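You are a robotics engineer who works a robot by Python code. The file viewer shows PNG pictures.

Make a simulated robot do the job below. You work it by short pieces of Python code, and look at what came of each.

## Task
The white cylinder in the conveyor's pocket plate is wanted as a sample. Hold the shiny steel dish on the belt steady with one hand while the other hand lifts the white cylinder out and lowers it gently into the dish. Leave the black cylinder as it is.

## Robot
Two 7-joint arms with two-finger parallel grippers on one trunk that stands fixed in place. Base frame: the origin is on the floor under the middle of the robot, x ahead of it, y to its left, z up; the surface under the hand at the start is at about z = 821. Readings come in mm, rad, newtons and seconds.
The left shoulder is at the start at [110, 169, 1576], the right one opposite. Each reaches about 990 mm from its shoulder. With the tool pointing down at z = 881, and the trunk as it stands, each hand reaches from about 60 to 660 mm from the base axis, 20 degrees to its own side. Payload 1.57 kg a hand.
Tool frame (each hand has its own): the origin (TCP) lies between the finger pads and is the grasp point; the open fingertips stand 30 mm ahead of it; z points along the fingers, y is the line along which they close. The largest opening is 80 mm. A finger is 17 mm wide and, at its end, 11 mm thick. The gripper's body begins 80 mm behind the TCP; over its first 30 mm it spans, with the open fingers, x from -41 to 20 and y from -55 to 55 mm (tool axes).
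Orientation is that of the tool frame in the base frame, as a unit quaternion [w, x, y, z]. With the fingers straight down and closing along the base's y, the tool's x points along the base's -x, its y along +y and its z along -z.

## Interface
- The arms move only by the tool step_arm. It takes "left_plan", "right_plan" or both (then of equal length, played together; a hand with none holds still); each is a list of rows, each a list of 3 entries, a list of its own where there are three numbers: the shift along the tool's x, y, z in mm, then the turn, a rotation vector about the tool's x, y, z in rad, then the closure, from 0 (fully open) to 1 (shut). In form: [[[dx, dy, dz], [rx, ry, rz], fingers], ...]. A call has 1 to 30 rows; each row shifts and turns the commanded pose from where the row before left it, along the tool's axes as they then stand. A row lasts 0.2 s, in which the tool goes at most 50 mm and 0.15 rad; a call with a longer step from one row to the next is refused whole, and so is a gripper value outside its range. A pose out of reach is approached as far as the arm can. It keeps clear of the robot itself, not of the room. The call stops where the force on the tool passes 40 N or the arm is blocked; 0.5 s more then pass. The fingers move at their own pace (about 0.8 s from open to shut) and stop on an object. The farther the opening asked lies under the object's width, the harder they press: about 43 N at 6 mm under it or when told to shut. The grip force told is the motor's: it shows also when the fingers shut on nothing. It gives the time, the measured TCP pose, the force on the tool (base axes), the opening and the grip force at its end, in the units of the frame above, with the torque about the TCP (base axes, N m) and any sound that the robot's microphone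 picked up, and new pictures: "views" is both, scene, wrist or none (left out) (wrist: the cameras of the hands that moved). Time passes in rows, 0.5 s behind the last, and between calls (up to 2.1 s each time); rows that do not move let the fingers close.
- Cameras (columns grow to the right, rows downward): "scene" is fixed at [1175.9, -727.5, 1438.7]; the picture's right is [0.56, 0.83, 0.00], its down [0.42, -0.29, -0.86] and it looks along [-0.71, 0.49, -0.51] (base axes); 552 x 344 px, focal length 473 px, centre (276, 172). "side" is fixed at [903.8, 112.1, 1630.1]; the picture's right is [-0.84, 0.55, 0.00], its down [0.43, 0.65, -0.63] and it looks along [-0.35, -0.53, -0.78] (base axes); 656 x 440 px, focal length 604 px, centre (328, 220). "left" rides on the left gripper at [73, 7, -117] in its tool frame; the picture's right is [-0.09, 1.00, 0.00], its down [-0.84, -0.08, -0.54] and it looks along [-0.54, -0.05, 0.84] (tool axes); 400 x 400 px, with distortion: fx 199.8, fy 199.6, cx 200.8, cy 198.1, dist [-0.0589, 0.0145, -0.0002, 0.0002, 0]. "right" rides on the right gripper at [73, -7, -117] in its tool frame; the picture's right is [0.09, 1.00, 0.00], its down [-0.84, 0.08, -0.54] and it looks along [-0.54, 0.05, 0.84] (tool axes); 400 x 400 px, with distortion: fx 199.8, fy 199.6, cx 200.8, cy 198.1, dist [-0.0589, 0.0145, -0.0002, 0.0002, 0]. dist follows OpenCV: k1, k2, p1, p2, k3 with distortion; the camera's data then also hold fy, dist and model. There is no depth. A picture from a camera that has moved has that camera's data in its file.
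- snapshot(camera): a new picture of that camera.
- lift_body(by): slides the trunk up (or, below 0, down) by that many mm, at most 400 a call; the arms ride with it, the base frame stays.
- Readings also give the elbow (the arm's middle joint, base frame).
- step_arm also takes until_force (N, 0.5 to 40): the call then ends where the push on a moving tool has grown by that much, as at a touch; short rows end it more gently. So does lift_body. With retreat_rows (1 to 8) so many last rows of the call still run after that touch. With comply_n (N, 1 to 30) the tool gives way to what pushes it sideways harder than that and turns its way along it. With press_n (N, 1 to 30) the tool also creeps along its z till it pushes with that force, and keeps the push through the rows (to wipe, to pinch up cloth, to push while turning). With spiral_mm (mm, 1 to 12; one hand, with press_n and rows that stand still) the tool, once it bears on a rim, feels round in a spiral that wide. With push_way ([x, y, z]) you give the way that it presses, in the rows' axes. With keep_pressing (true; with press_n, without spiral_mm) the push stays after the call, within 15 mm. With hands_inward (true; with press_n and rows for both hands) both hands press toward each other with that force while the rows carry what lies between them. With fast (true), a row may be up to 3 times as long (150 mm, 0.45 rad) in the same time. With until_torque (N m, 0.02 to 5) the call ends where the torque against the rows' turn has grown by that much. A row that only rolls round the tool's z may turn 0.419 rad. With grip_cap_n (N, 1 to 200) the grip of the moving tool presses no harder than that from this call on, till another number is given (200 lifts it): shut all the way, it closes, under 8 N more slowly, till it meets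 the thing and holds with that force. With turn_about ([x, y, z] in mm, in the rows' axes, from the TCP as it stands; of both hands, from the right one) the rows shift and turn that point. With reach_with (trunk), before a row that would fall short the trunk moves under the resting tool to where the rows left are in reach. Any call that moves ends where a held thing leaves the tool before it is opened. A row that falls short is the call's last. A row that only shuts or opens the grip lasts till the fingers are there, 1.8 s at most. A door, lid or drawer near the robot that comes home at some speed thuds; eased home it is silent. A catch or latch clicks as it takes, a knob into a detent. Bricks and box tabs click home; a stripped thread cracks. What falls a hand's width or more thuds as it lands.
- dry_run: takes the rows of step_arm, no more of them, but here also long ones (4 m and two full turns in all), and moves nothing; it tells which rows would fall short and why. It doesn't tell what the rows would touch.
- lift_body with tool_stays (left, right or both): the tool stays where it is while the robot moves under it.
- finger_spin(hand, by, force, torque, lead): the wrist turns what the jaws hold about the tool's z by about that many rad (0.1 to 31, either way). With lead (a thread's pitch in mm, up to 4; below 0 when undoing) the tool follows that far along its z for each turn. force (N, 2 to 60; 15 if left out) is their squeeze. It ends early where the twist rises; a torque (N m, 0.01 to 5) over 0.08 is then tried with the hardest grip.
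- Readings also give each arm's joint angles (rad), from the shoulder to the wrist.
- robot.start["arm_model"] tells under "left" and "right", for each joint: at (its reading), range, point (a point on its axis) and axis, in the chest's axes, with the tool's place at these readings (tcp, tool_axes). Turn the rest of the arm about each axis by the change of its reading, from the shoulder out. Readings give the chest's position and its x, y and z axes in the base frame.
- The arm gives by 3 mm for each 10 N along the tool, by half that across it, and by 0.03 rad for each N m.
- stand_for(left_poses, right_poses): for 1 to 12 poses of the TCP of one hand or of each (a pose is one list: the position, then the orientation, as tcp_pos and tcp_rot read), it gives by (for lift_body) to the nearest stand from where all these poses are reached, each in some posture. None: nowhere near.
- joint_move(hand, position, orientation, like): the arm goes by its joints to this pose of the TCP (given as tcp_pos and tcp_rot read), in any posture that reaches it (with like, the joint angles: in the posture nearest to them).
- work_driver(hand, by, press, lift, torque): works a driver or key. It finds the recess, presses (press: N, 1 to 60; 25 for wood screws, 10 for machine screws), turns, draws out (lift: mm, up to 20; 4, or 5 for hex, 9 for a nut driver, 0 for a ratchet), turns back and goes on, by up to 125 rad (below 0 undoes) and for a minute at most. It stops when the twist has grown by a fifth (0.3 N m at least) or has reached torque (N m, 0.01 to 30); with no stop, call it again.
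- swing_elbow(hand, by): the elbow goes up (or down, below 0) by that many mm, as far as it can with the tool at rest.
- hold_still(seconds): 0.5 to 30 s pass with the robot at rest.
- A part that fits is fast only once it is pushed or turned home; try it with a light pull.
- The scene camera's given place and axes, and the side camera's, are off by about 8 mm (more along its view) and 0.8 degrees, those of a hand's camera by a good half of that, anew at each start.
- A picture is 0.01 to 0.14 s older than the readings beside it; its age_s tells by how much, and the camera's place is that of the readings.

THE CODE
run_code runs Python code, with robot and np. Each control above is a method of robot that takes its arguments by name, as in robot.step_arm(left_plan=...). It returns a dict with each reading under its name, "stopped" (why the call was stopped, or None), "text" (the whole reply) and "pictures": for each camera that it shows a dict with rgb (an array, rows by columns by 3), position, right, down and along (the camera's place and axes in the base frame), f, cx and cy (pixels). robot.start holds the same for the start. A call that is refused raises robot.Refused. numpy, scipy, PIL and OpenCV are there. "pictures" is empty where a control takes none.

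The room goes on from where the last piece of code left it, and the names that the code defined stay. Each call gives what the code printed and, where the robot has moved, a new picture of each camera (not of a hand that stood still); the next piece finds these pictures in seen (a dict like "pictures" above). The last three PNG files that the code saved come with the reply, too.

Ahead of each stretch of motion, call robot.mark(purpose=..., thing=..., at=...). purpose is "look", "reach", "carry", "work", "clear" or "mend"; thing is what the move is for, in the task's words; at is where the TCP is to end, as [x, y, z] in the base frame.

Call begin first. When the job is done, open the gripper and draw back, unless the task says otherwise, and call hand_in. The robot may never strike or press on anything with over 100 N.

Request:
begin()

```text
The code runs in /workdir/runs/start0.
t: 0.0
left_tcp_pos: [654.2, -26.1, 1218.4]
left_tcp_rot: [-0.001, 0.001, 1.0, 0.001]
left_wrist_force: [-0.1, -0.5, -0.3]
left_wrist_torque: [-0.02, 0.05, -0.01]
left_finger_gap: 79.9
left_finger_force: 0.2
left_joint angles: [0.353, 0.581, -0.463, 0.037, 0.143, -0.606, 0.599]
left_elbow: [489.0, 82.1, 1476.4]
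right_tcp_pos: [449.8, -554.5, 1108.9]
right_tcp_rot: [-0.001, 0.0, 1.0, 0.001]
right_wrist_force: [-0.3, -0.1, -0.1]
right_wrist_torque: [-0.01, 0.0, 0.0]
right_finger_gap: 80.3
right_finger_force: 0.1
right_joint angles: [0.082, 0.271, 0.637, 0.237, 0.843, -0.688, -0.764]
right_elbow: [308.4, -420.7, 1334.6]
trunk travel left (down, up): [-890.0, 0.0]
chest position: [4.7, -1.9, 1490.7]
chest axes: [[1.0, 0.0002, -0.003], [-0.0002, 1.0, 0.0012], [0.003, -0.0012, 1.0]]
at 0 s; pictures: scene, right, left, side
```

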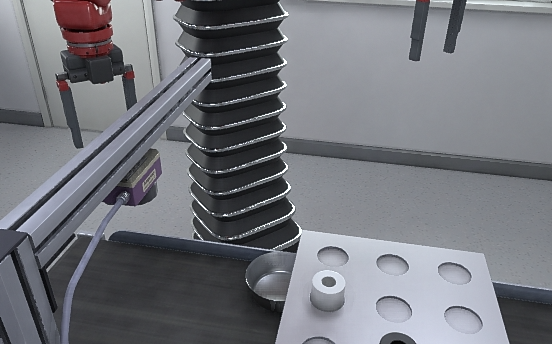

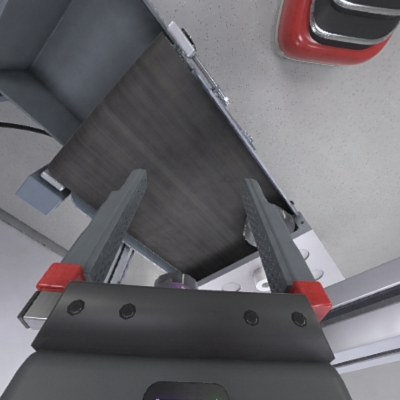

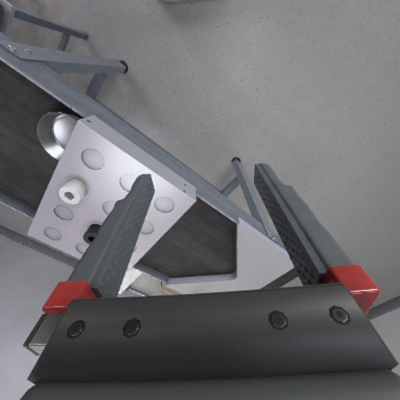

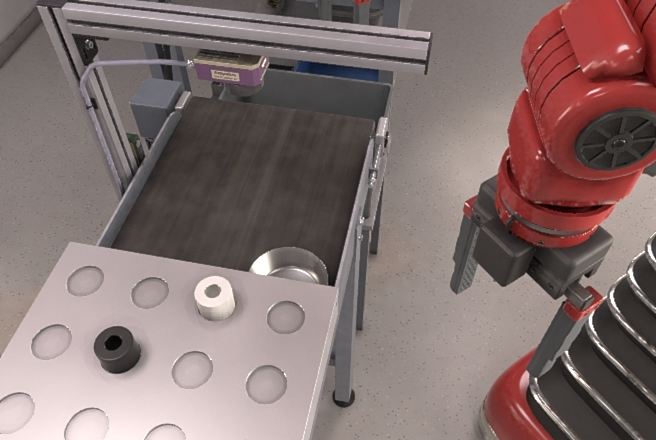

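```python
from PIL import Image
import cv2, json
S=robot.start
print(S.keys())
P=S['pictures']
for k,v in P.items():
    print(k,{a:(np.round(b,4).tolist() if a!='rgb' and not isinstance(b,str) else (b.shape if a=='rgb' else b)) for a,b in v.items()})
def up(img,name,box=None,s=3):
    im=Image.fromarray(np.asarray(img).astype('uint8'))
    if box: im=im.crop(box)
    im=im.resize((im.width*s,im.height*s),Image.BICUBIC); im.save(name)
up(P['scene']['rgb'],'scene.png',s=3)
up(P['side']['rgb'],'side.png',s=2)
up(P['left']['rgb'],'left.png',box=(0,60,260,320),s=4)
print(S['arm_model'])
```

```text
dict_keys(['stopped', 'text', 't', 'left_tcp_pos', 'left_tcp_rot', 'left_wrist_force', 'left_wrist_torque', 'left_finger_gap', 'left_finger_force', 'left_joint angles', 'left_elbow', 'right_tcp_pos', 'right_tcp_rot', 'right_wrist_force', 'right_wrist_torque', 'right_finger_gap', 'right_finger_force', 'right_joint angles', 'right_elbow', 'trunk travel left (down, up)', 'chest position', 'chest axes', 'pictures', 'arm_model'])
scene {'position': [1175.9, -727.5, 1438.7], 'right': [0.5642, 0.8256, 0.0], 'down': [0.4209, -0.2876, -0.8603], 'along': [-0.7103, 0.4854, -0.5098], 'f': 472.6, 'cx': 276.0, 'cy': 172.0, 'age_s': 0.107, 'rgb': (344, 552, 3)}
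right {'position': [376.6, -560.6, 1226.1], 'right': [-0.0924, 0.9957, 0.003], 'down': [0.8369, 0.076, 0.5422], 'along': [0.5396, 0.0525, -0.8403], 'f': 199.8, 'cx': 200.8, 'cy': 198.1, 'fy': 199.6, 'dist': [-0.0589, 0.0145, -0.0002, 0.0002, 0.0], 'model': 'radial', 'age_s': 0.114, 'rgb': (400, 400, 3)}
left {'position': [579.9, -19.5, 1336.3], 'right': [0.0906, 0.9959, 0.0005], 'down': [0.8372, -0.0765, 0.5416], 'along': [0.5394, -0.0486, -0.8407], 'f': 199.8, 'cx': 200.8, 'cy': 198.1, 'fy': 199.6, 'dist': [-0.0589, 0.0145, -0.0002, 0.0002, 0.0], 'model': 'radial', 'age_s': 0.099, 'rgb': (400, 400, 3)}
side {'position': [903.8, 112.1, 1630.1], 'right': [-0.8359, 0.5488, 0.0], 'down': [0.4264, 0.6495, -0.6295], 'along': [-0.3455, -0.5262, -0.777], 'f': 604.4, 'cx': 328.0, 'cy': 220.0, 'age_s': 0.103, 'rgb': (440, 656, 3)}
{'left': {'at': [0.35238, 0.58207, -0.46164, 0.0363, 0.14329, -0.60633, 0.59935], 'range': [[-2.46091, 2.46091], [-0.41888, 0.64577], [-0.62832, 0.62832], [-0.29671, 0.64577], [-2.86234, 2.86234], [-0.68068, 0.68068], [-3.00197, 3.00197]], 'point': [[105.3, 171.2, 85.7], [185.1, 200.2, -70.0], [294.8, 213.2, -50.7], [484.0, 87.6, -13.5], [530.0, 56.1, 0.9], [645.5, -22.7, -52.6], [645.8, -22.8, -112.6]], 'axis': [[-0.003, 0.0012, 1.0], [1.0353, -2.8157, 0.0063], [-0.333, -0.118, 1.9685], [-2.1144, -3.3492, -0.5585], [-0.7995, 0.5464, -0.2497], [-1.6918, -2.4774, -0.0041], [-0.0044, 0.0013, 1.0]], 'slides': [False, False, False, False, False, False, False], 'tcp': [646.5, -23.0, -267.6], 'tool_axes': [[-1.0, -0.0002, -0.0044], [-0.0002, 1.0, -0.0013], [0.0044, -0.0013, -1.0]]}, 'right': {'at': [0.08151, 0.2707, 0.63635, 0.23736, 0.84352, -0.68714, -0.7648], 'range': [[-2.46091, 2.46091], [-0.41888, 0.64577], [-0.62832, 0.62832], [-0.29671, 0.64577], [-2.86234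, 2.86234], [-0.68068, 0.68068], [-3.00197, 3.00197]], 'point': [[105.3, -167.6, 86.1], [150.8, -171.4, -103.6], [223.4, -211.8, -174.8], [304.5, -418.2, -160.2], [341.1, -453.3, -132.9], [443.1, -551.0, -162.4], [443.4, -551.1, -222.4]], 'axis': [[0.003, -0.0012, -1.0], [-0.2441, -2.9901, 0.0027], [-1.3671, 0.1103, -1.4557], [-2.8691, -0.9424, 2.623], [0.6345, -0.6099, 0.4749], [-2.0761, -2.1656, -0.0073], [0.0048, -0.0012, -1.0]], 'slides': [False, False, False, False, False, False, False], 'tcp': [444.1, -551.3, -377.4], 'tool_axes': [[-1.0, -0.0005, -0.0048], [-0.0005, 1.0, -0.0012], [0.0048, -0.0012, -1.0]]}}
at 0 s; pictures: scene.png, side.png, left.png
```

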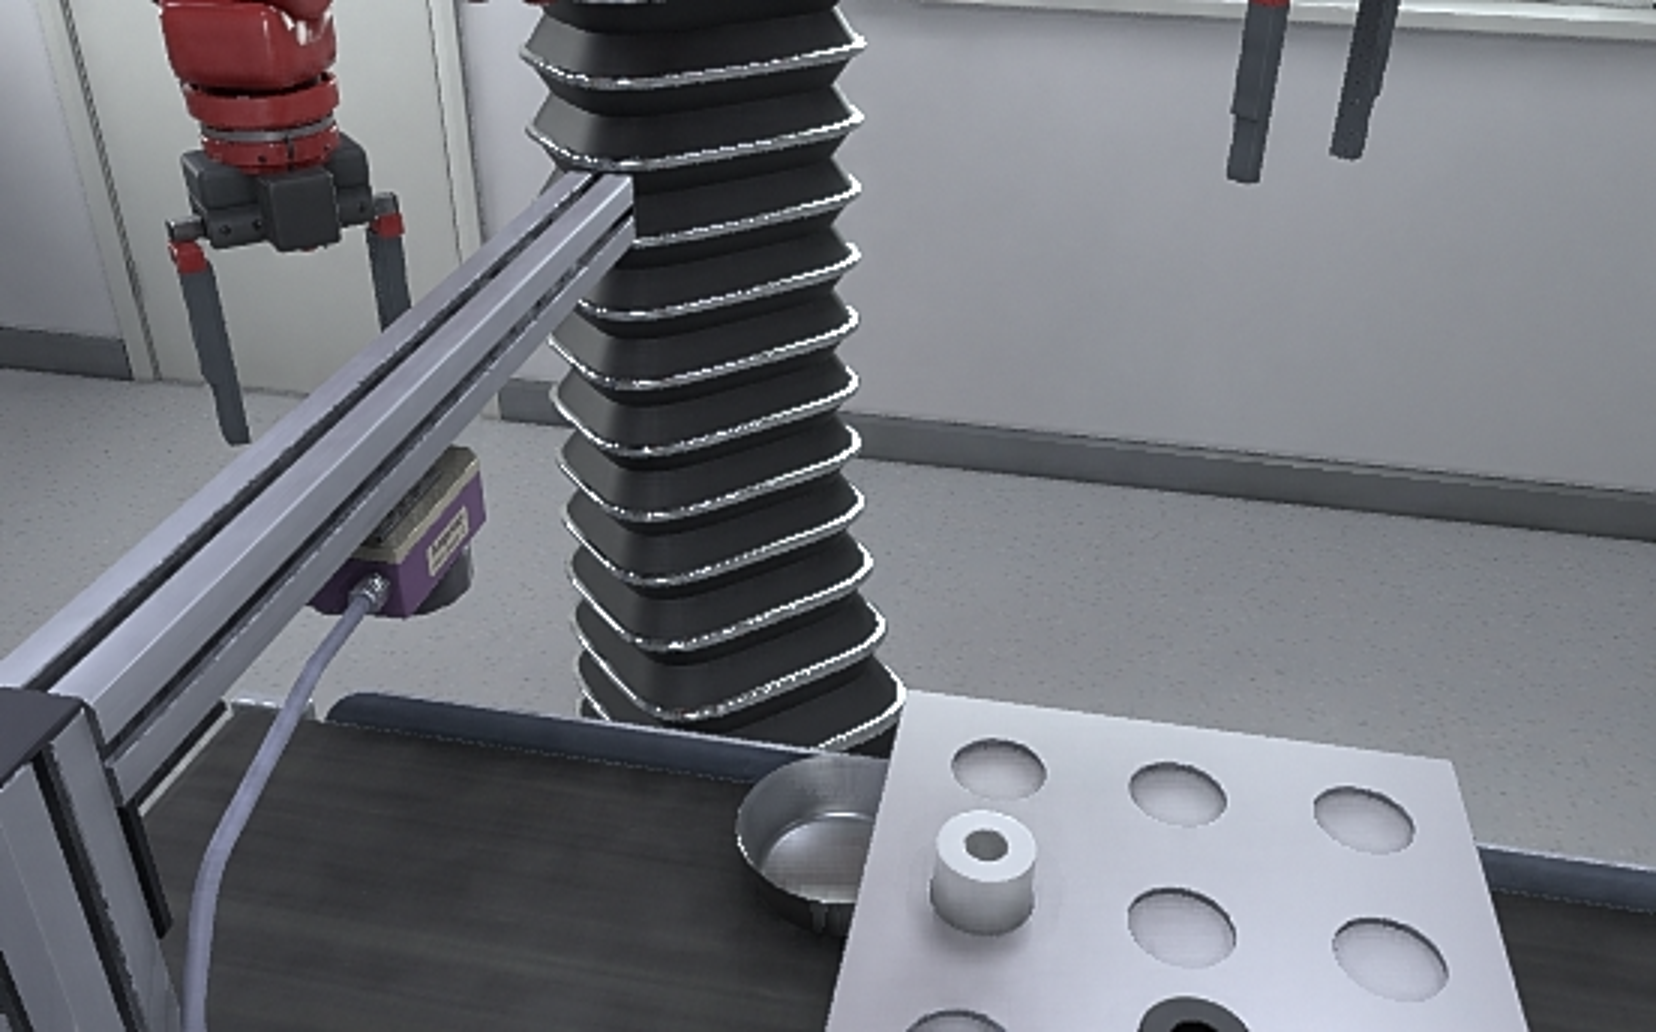

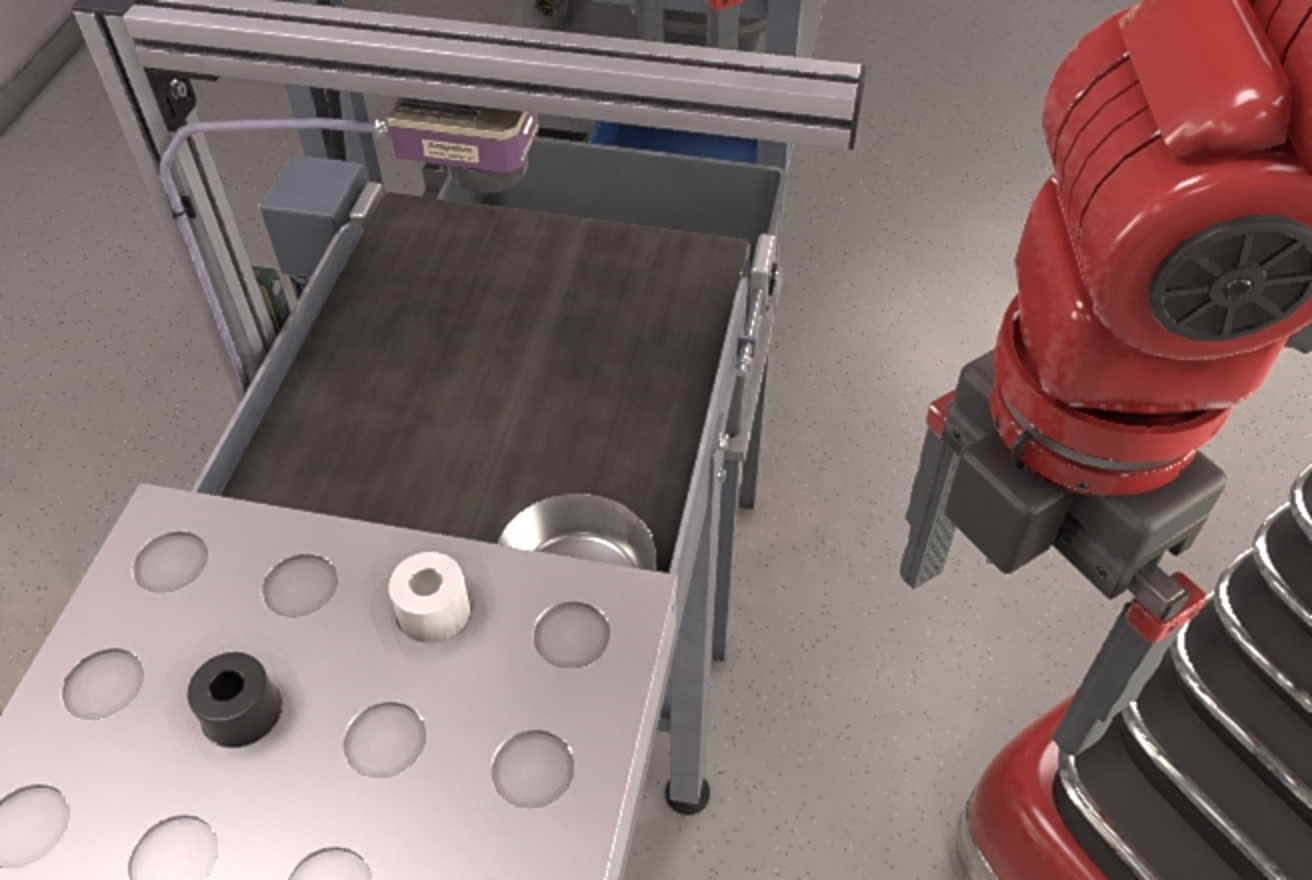

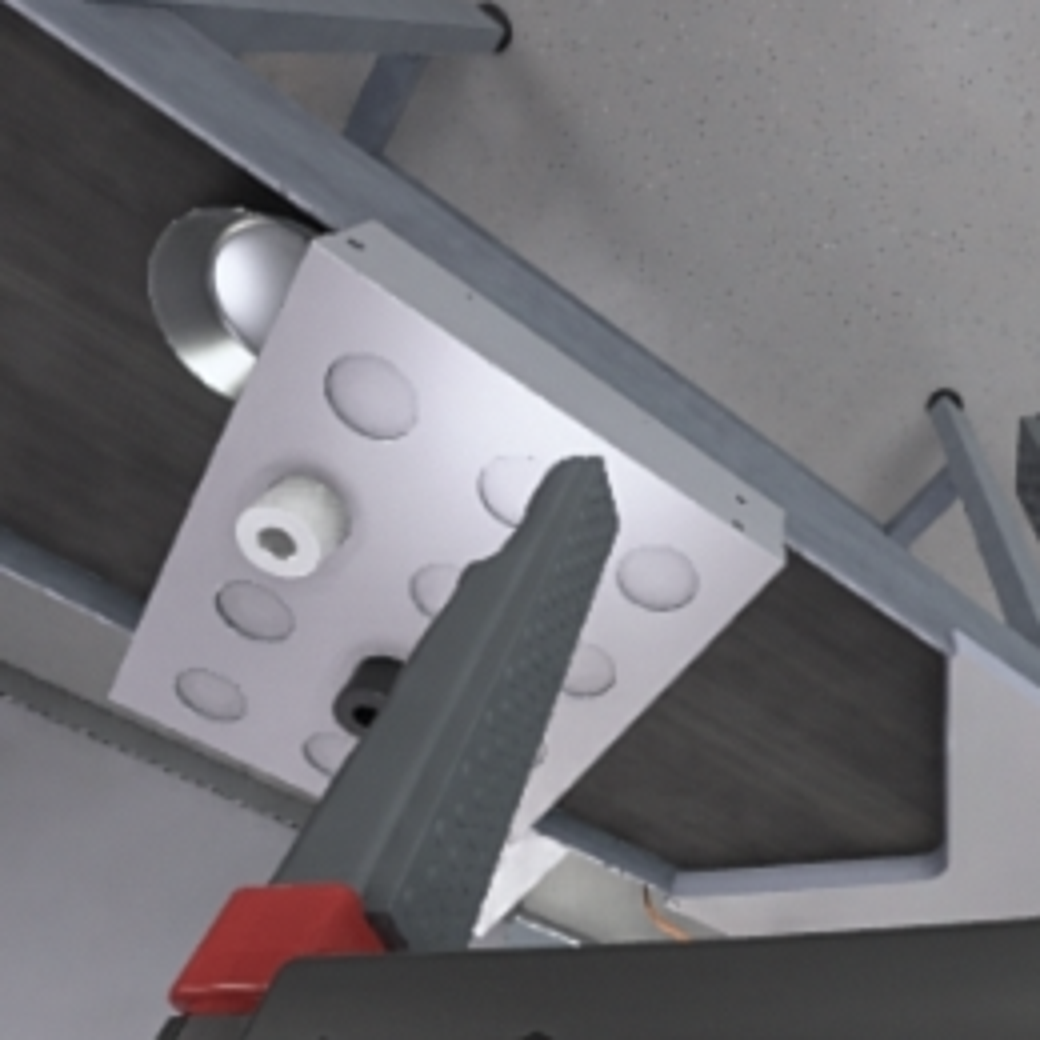

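```python
def ray(c,u,v):
    if 'dist' in c:
        K=np.array([[c['f'],0,c['cx']],[0,c['fy'],c['cy']],[0,0,1]])
        x,y=cv2.undistortPoints(np.array([[[u,v]]],float),K,np.array(c['dist']))[0,0]
    else:
        x,y=(u-c['cx'])/c['f'],(v-c['cy'])/c['f']
    d=x*np.array(c['right'])+y*np.array(c['down'])+np.array(c['along'])
    return np.array(c['position'],float),d/np.linalg.norm(d)
def proj(c,p):
    p=np.atleast_2d(p)-np.array(c['position'])
    X=np.stack([p@np.array(c['right']),p@np.array(c['down']),p@np.array(c['along'])],1)
    x,y=X[:,0]/X[:,2],X[:,1]/X[:,2]
    if 'dist' in c:
        k1,k2,p1,p2,k3=c['dist'];r2=x*x+y*y;g=1+k1*r2+k2*r2*r2+k3*r2**3
        x,y=x*g+2*p1*x*y+p2*(r2+2*x*x),y*g+p1*(r2+2*y*y)+2*p2*x*y
    return np.stack([c['f']*x+c['cx'],c.get('fy',c['f'])*y+c['cy']],1)
def tri(obs):
    A=np.zeros((3,3));b=np.zeros(3);R=[]
    for c,u,v in obs:
        o,d=ray(c,u,v);M=np.eye(3)-np.outer(d,d);A+=M;b+=M@o;R.append((o,M))
    p=np.linalg.solve(A,b)
    return p,[round(float(np.linalg.norm(M@(p-o))),1) for o,M in R]
def onz(c,u,v,z):
    o,d=ray(c,u,v);return o+d*(z-o[2])/d[2]
sc,sd,L,Rr=P['scene'],P['side'],P['left'],P['right']
def s_(u,v):return (sc,u/3,v/3)
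def d_(u,v):return (sd,u/2,v/2)
def l_(u,v):return (L,u/4,v/4+60)
print('white top',tri([s_(986,845),d_(426,580),l_(277,543)]))
print('white top ss',tri([s_(986,845),d_(426,580)]))
print('corner',tri([s_(907,690),d_(672,575),l_(314,238)]))
print('corner2',tri([s_(1451,762),l_(783,563)]))
print('corner3',tri([d_(141,485),l_(110,696)]))
print('pocket0',tri([s_(999,768),d_(571,634),l_(371,396)]))
print('pocket1',tri([s_(1177,794),d_(533,768)]))
print('pocket2',tri([s_(1363,820),l_(657,577)]))
print('pocket 4',tri([s_(1181,927),d_(385,739)]))
print('pocket a',tri([d_(300,585),l_(254,611)]))
print('pocket b',tri([d_(171,561),l_(210,694)]))
print('black',tri([d_(226,685),l_(365,714)]))
print('beam end',tri([s_(632,180),d_(862,68)]))
up(P['right']['rgb'],'right.png',box=(130,150,400,350),s=5)
up(P['side']['rgb'],'side.png',box=(170,220,370,360),s=7)
up(P['scene']['rgb'],'scene.png',box=(220,220,380,344),s=8)
```

```text
white top (array([ 791.41605827, -355.9544809 ,  933.09035433]), [10.6, 10.6, 10.0])
white top ss (array([ 783.38262878, -354.90606858,  922.05521258]), [6.9, 6.9])
corner (array([ 632.73308193, -285.32952226,  895.21374179]), [10.5, 9.2, 6.8])
corner2 (array([860.33857571, -63.83251497, 898.32696675]), [8.3, 8.3])
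corner3 (array([ 924.95967274, -550.98419157,  919.31031103]), [7.5, 7.5])
pocket0 (array([ 720.22489741, -284.5045987 ,  896.64620801]), [10.5, 10.5, 8.9])
pocket1 (array([ 783.78799318, -210.41405169,  884.46778014]), [6.6, 6.6])
pocket2 (array([ 863.77594056, -148.12876415,  898.99806011]), [8.2, 8.2])
pocket 4 (array([ 855.53523058, -282.17871506,  883.69123188]), [6.7, 6.7])
pocket a (array([ 861.43535671, -407.09024252,  916.56968781]), [7.3, 7.3])
pocket b (array([ 929.47790805, -474.3496226 ,  918.34844411]), [7.4, 7.4])
black (array([ 931.48096193, -342.26307917,  946.46574412]), [7.4, 7.4])
beam end (array([ 438.07612452, -364.08812247, 1187.54330732]), [3.1, 3.1])
at 0 s; pictures: right.png, side.png, scene.png
```

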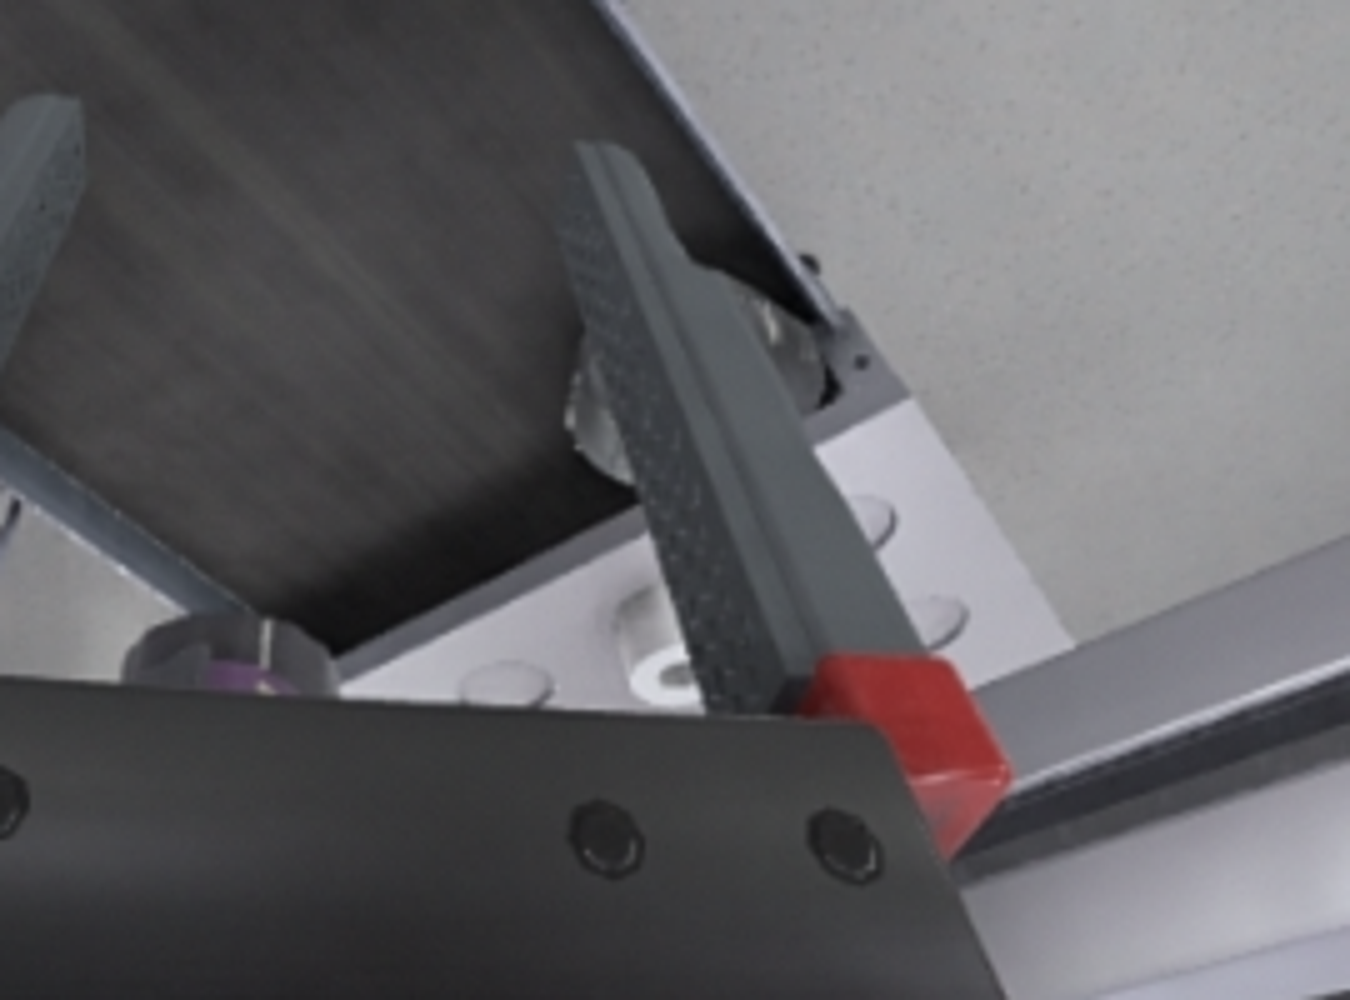

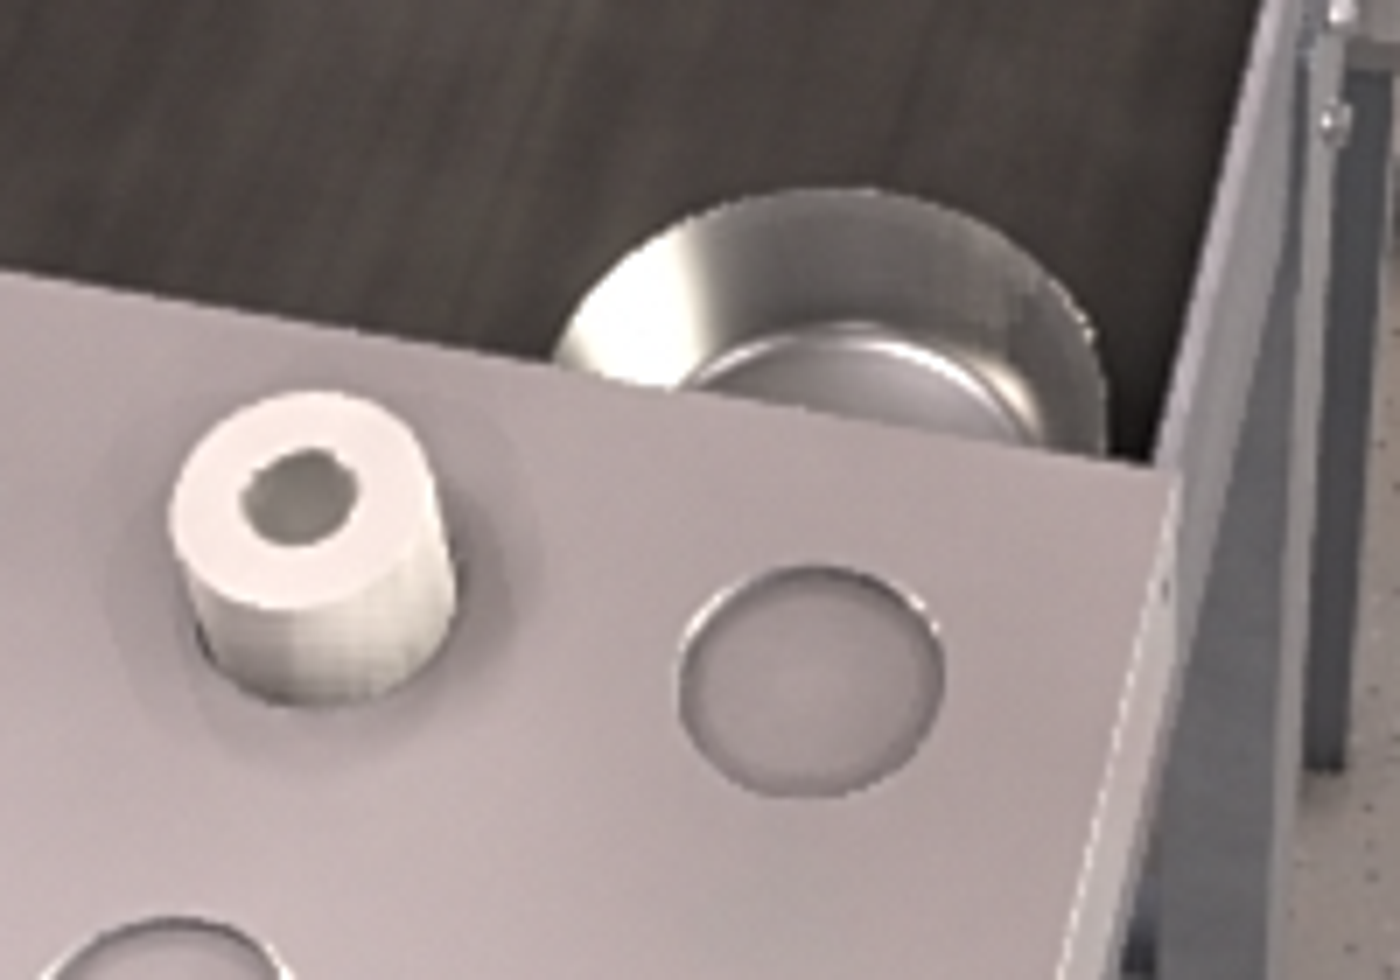

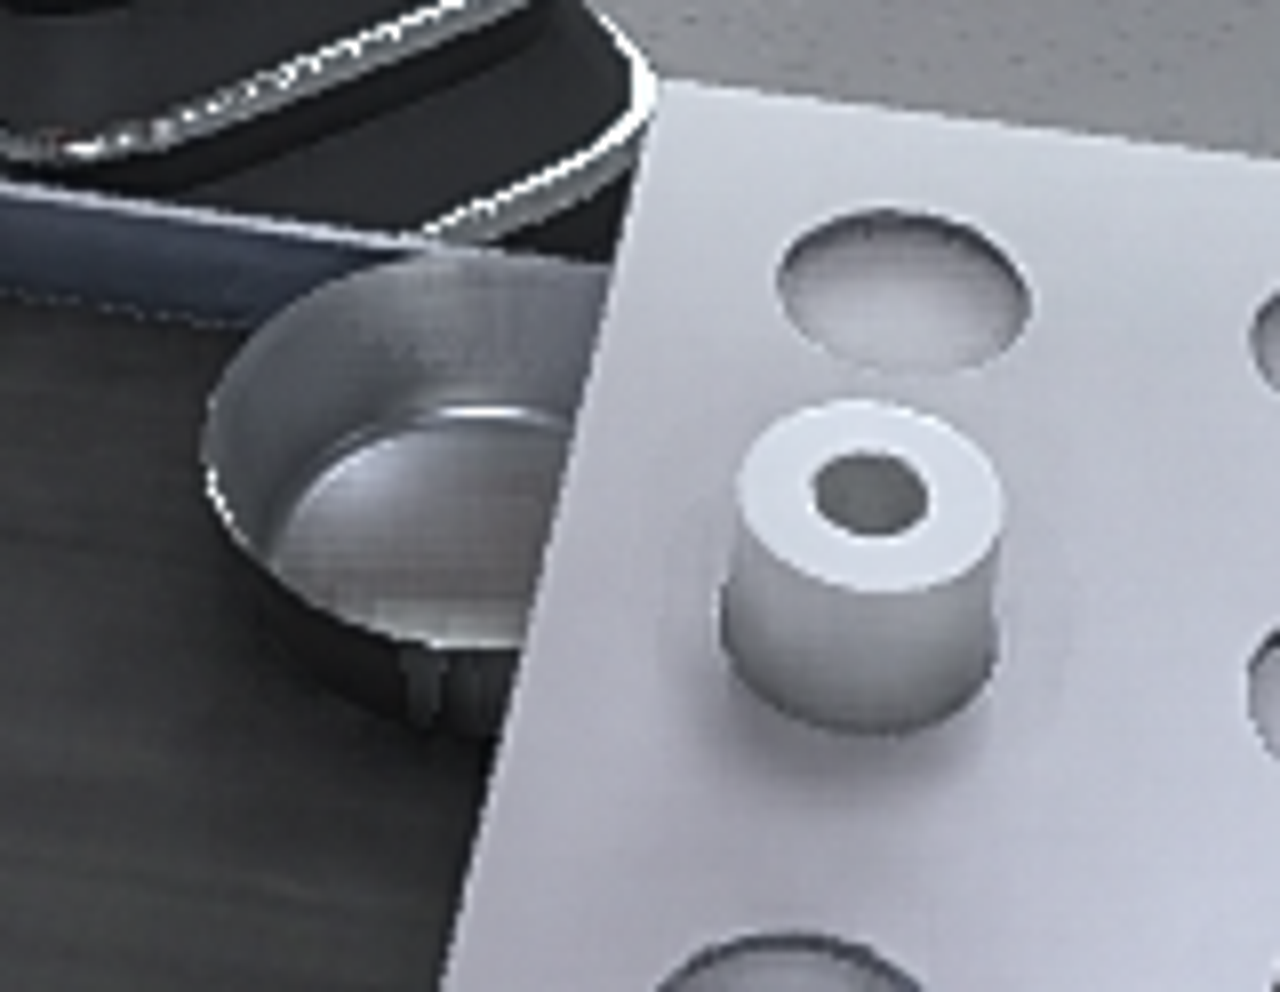

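```python
def avg(cam,n=6):
    ims=[]
    for i in range(n):
        r=robot.snapshot(camera=cam); c=r['pictures'][cam]; ims.append(c['rgb'].astype(float))
    c=dict(c); c['rgb']=np.mean(ims,0); return c
A0={k:avg(k) for k in ['scene','side','left','right']}
for k in A0: print(k,A0[k]['position'],A0[k]['along'], np.abs(A0[k]['rgb']-P[k]['rgb']).mean())
from PIL import ImageDraw
def zoom(c,box,s,pts=None,gamma=1.0,grid=10,lines=None):
    a=np.clip(np.asarray(c['rgb'],float),0,255); a=255*(a/255)**gamma
    im=Image.fromarray(a.astype('uint8')).crop(box); im=im.resize((im.width*s,im.height*s),Image.BICUBIC)
    d=ImageDraw.Draw(im)
    if grid:
        for u in range((box[0]//grid+1)*grid,box[2],grid):
            x=(u-box[0])*s; d.line([x,0,x,6],fill=(255,255,0)); d.text((x-8,7),str(u),fill=(255,255,0))
        for v in range((box[1]//grid+1)*grid,box[3],grid):
            y=(v-box[1])*s; d.line([0,y,6,y],fill=(255,255,0)); d.text((8,y-5),str(v),fill=(255,255,0))
    if pts is not None:
        for u,v in pts:
            x,y=(u-box[0])*s,(v-box[1])*s; d.ellipse([x-1.2,y-1.2,x+1.2,y+1.2],fill=(0,255,0))
    return im
def tips(pos):
    out=[]
    for sy in (-1,1):
        for x in (-8.5,8.5):
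            for y in (40,51):
                out.append(np.array(pos)+[x,sy*y,-30])
    return np.array(out)
lt,rt=tips(S['left_tcp_pos']),tips(S['right_tcp_pos'])
ims=[zoom(A0['scene'],(390,0,480,80),8,proj(sc,lt)),zoom(A0['scene'],(50,70,150,160),8,proj(sc,rt))]
def cat(ims,name):
    W=sum(i.width for i in ims);H=max(i.height for i in ims);o=Image.new('RGB',(W,H));x=0
    for i in ims:o.paste(i,(x,0));x+=i.width
    o.save(name)
cat(ims,'a.png')
cat([zoom(A0['side'],(430,230,590,390),6,proj(sd,lt)),zoom(A0['side'],(300,0,400,60),6,proj(sd,rt))],'b.png')
cat([zoom(A0['left'],(110,150,310,250),4,proj(L,lt)),zoom(A0['right'],(100,150,300,250),4,proj(Rr,rt))],'c.png')
print(proj(sd,rt),proj(sc,rt))
```

```text
scene [1175.9 -727.5 1438.7] [-0.7103  0.4854 -0.5098] 0.6591853560461368
side [ 903.8  112.1 1630.1] [-0.3455 -0.5262 -0.777 ] 0.7038793037078096
left [ 579.9  -19.5 1336.3] [ 0.5394 -0.0486 -0.8407] 2.216588888888889
right [ 376.6 -560.6 1226.1] [ 0.5396  0.0525 -0.8403] 6.104519791666666
[[327.25805734  25.33155595]
 [323.48418016  22.02677079]
 [318.25080065  28.72541001]
 [314.50814854  25.37993428]
 [356.13640219  50.62032957]
 [360.31565734  54.28010432]
 [346.89935274  54.33373077]
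 [351.04669305  58.04094852]] [[ 88.95639557 148.7264165 ]
 [ 82.03534807 150.51971111]
 [ 91.95803059 152.81851399]
 [ 84.94720459 154.66963169]
 [136.54165079 136.39672481]
 [142.72954618 134.79339533]
 [140.11832838 140.1024118 ]
 [146.37558957 138.45026312]]
at 0 s; pictures: a.png, b.png, c.png
```

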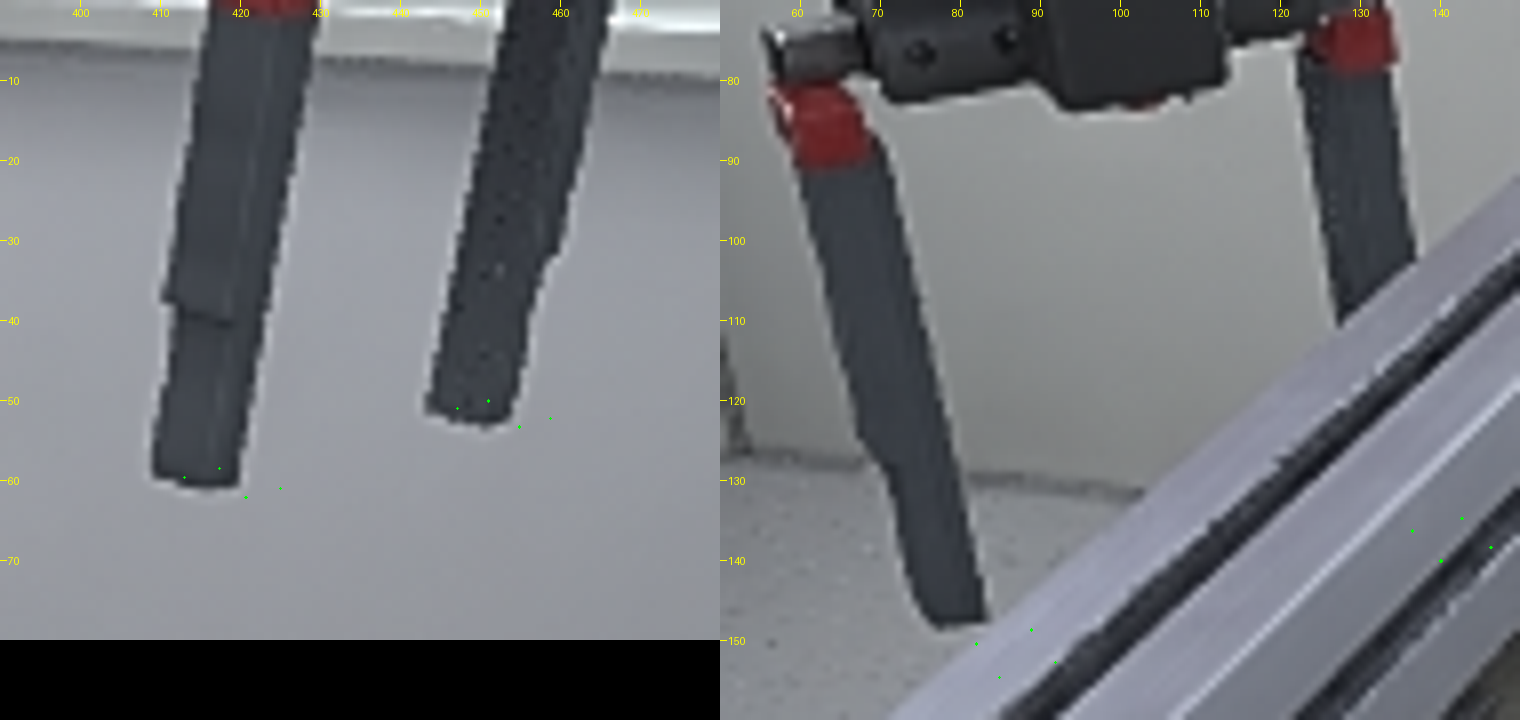

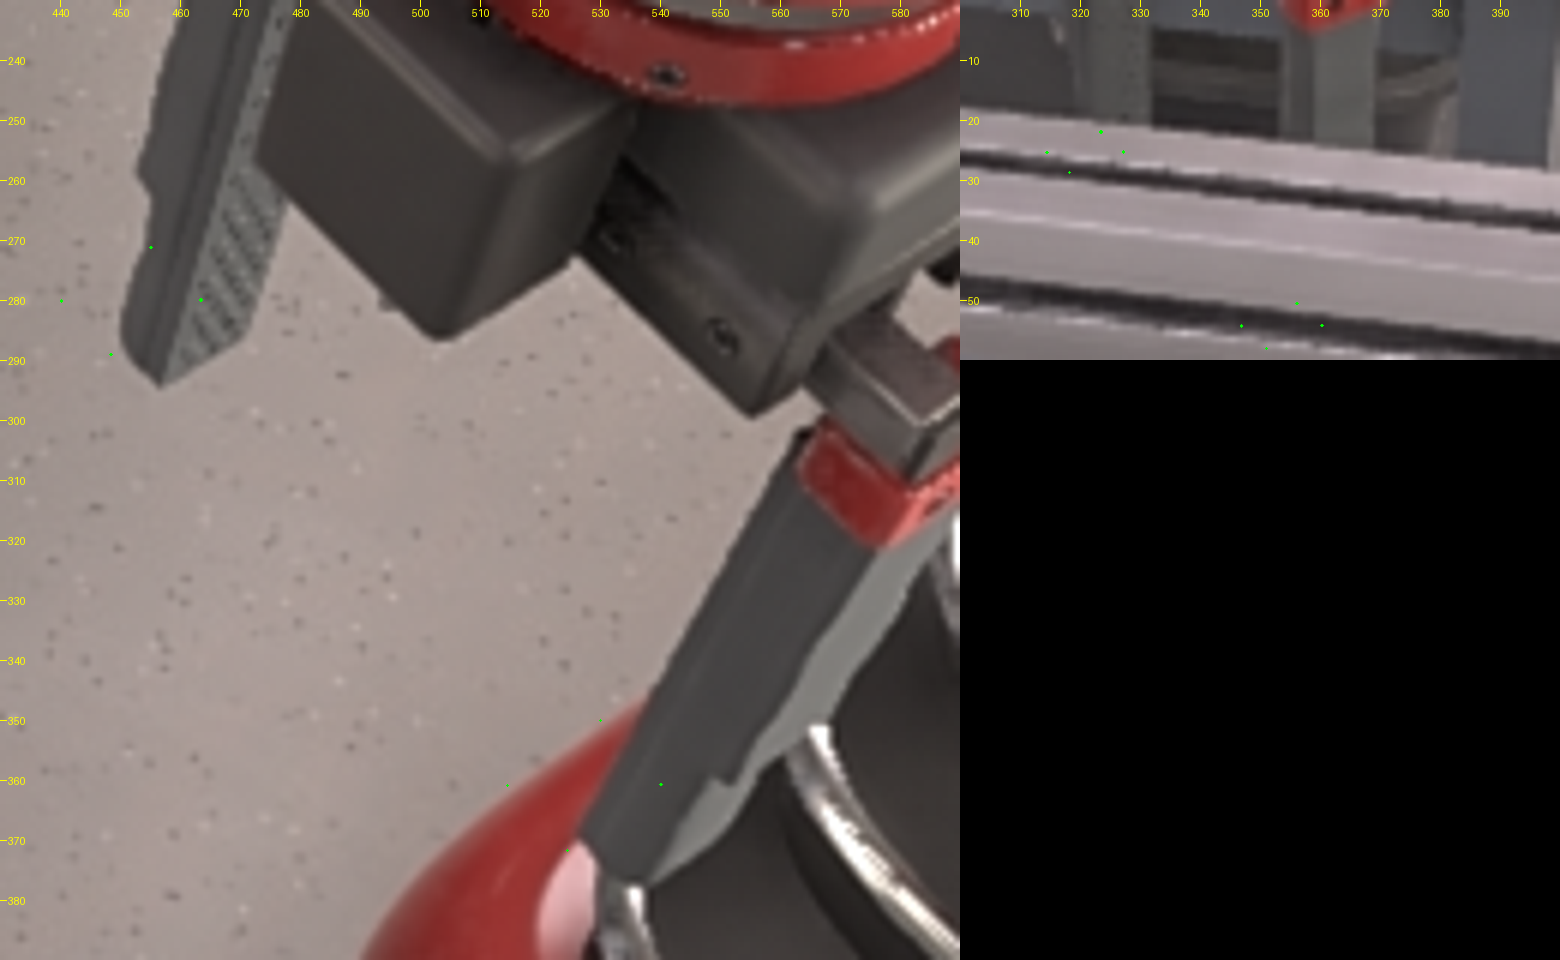

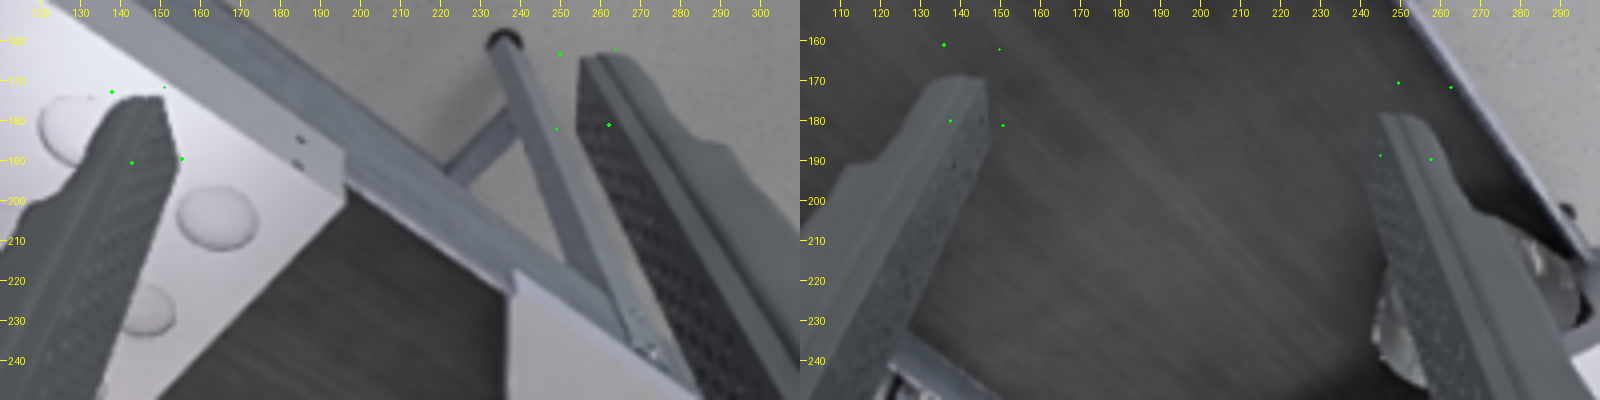

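```python
zoom(A0['side'],(0,220,350,440),5,gamma=1.2).save('a.png')
zoom(A0['left'],(20,100,210,280),8,gamma=1.2).save('b.png')
zoom(A0['right'],(0,0,400,400),4,gamma=0.7,grid=20).save('c.png')
```

```text
at 0 s; pictures: a.png, b.png, c.png
```

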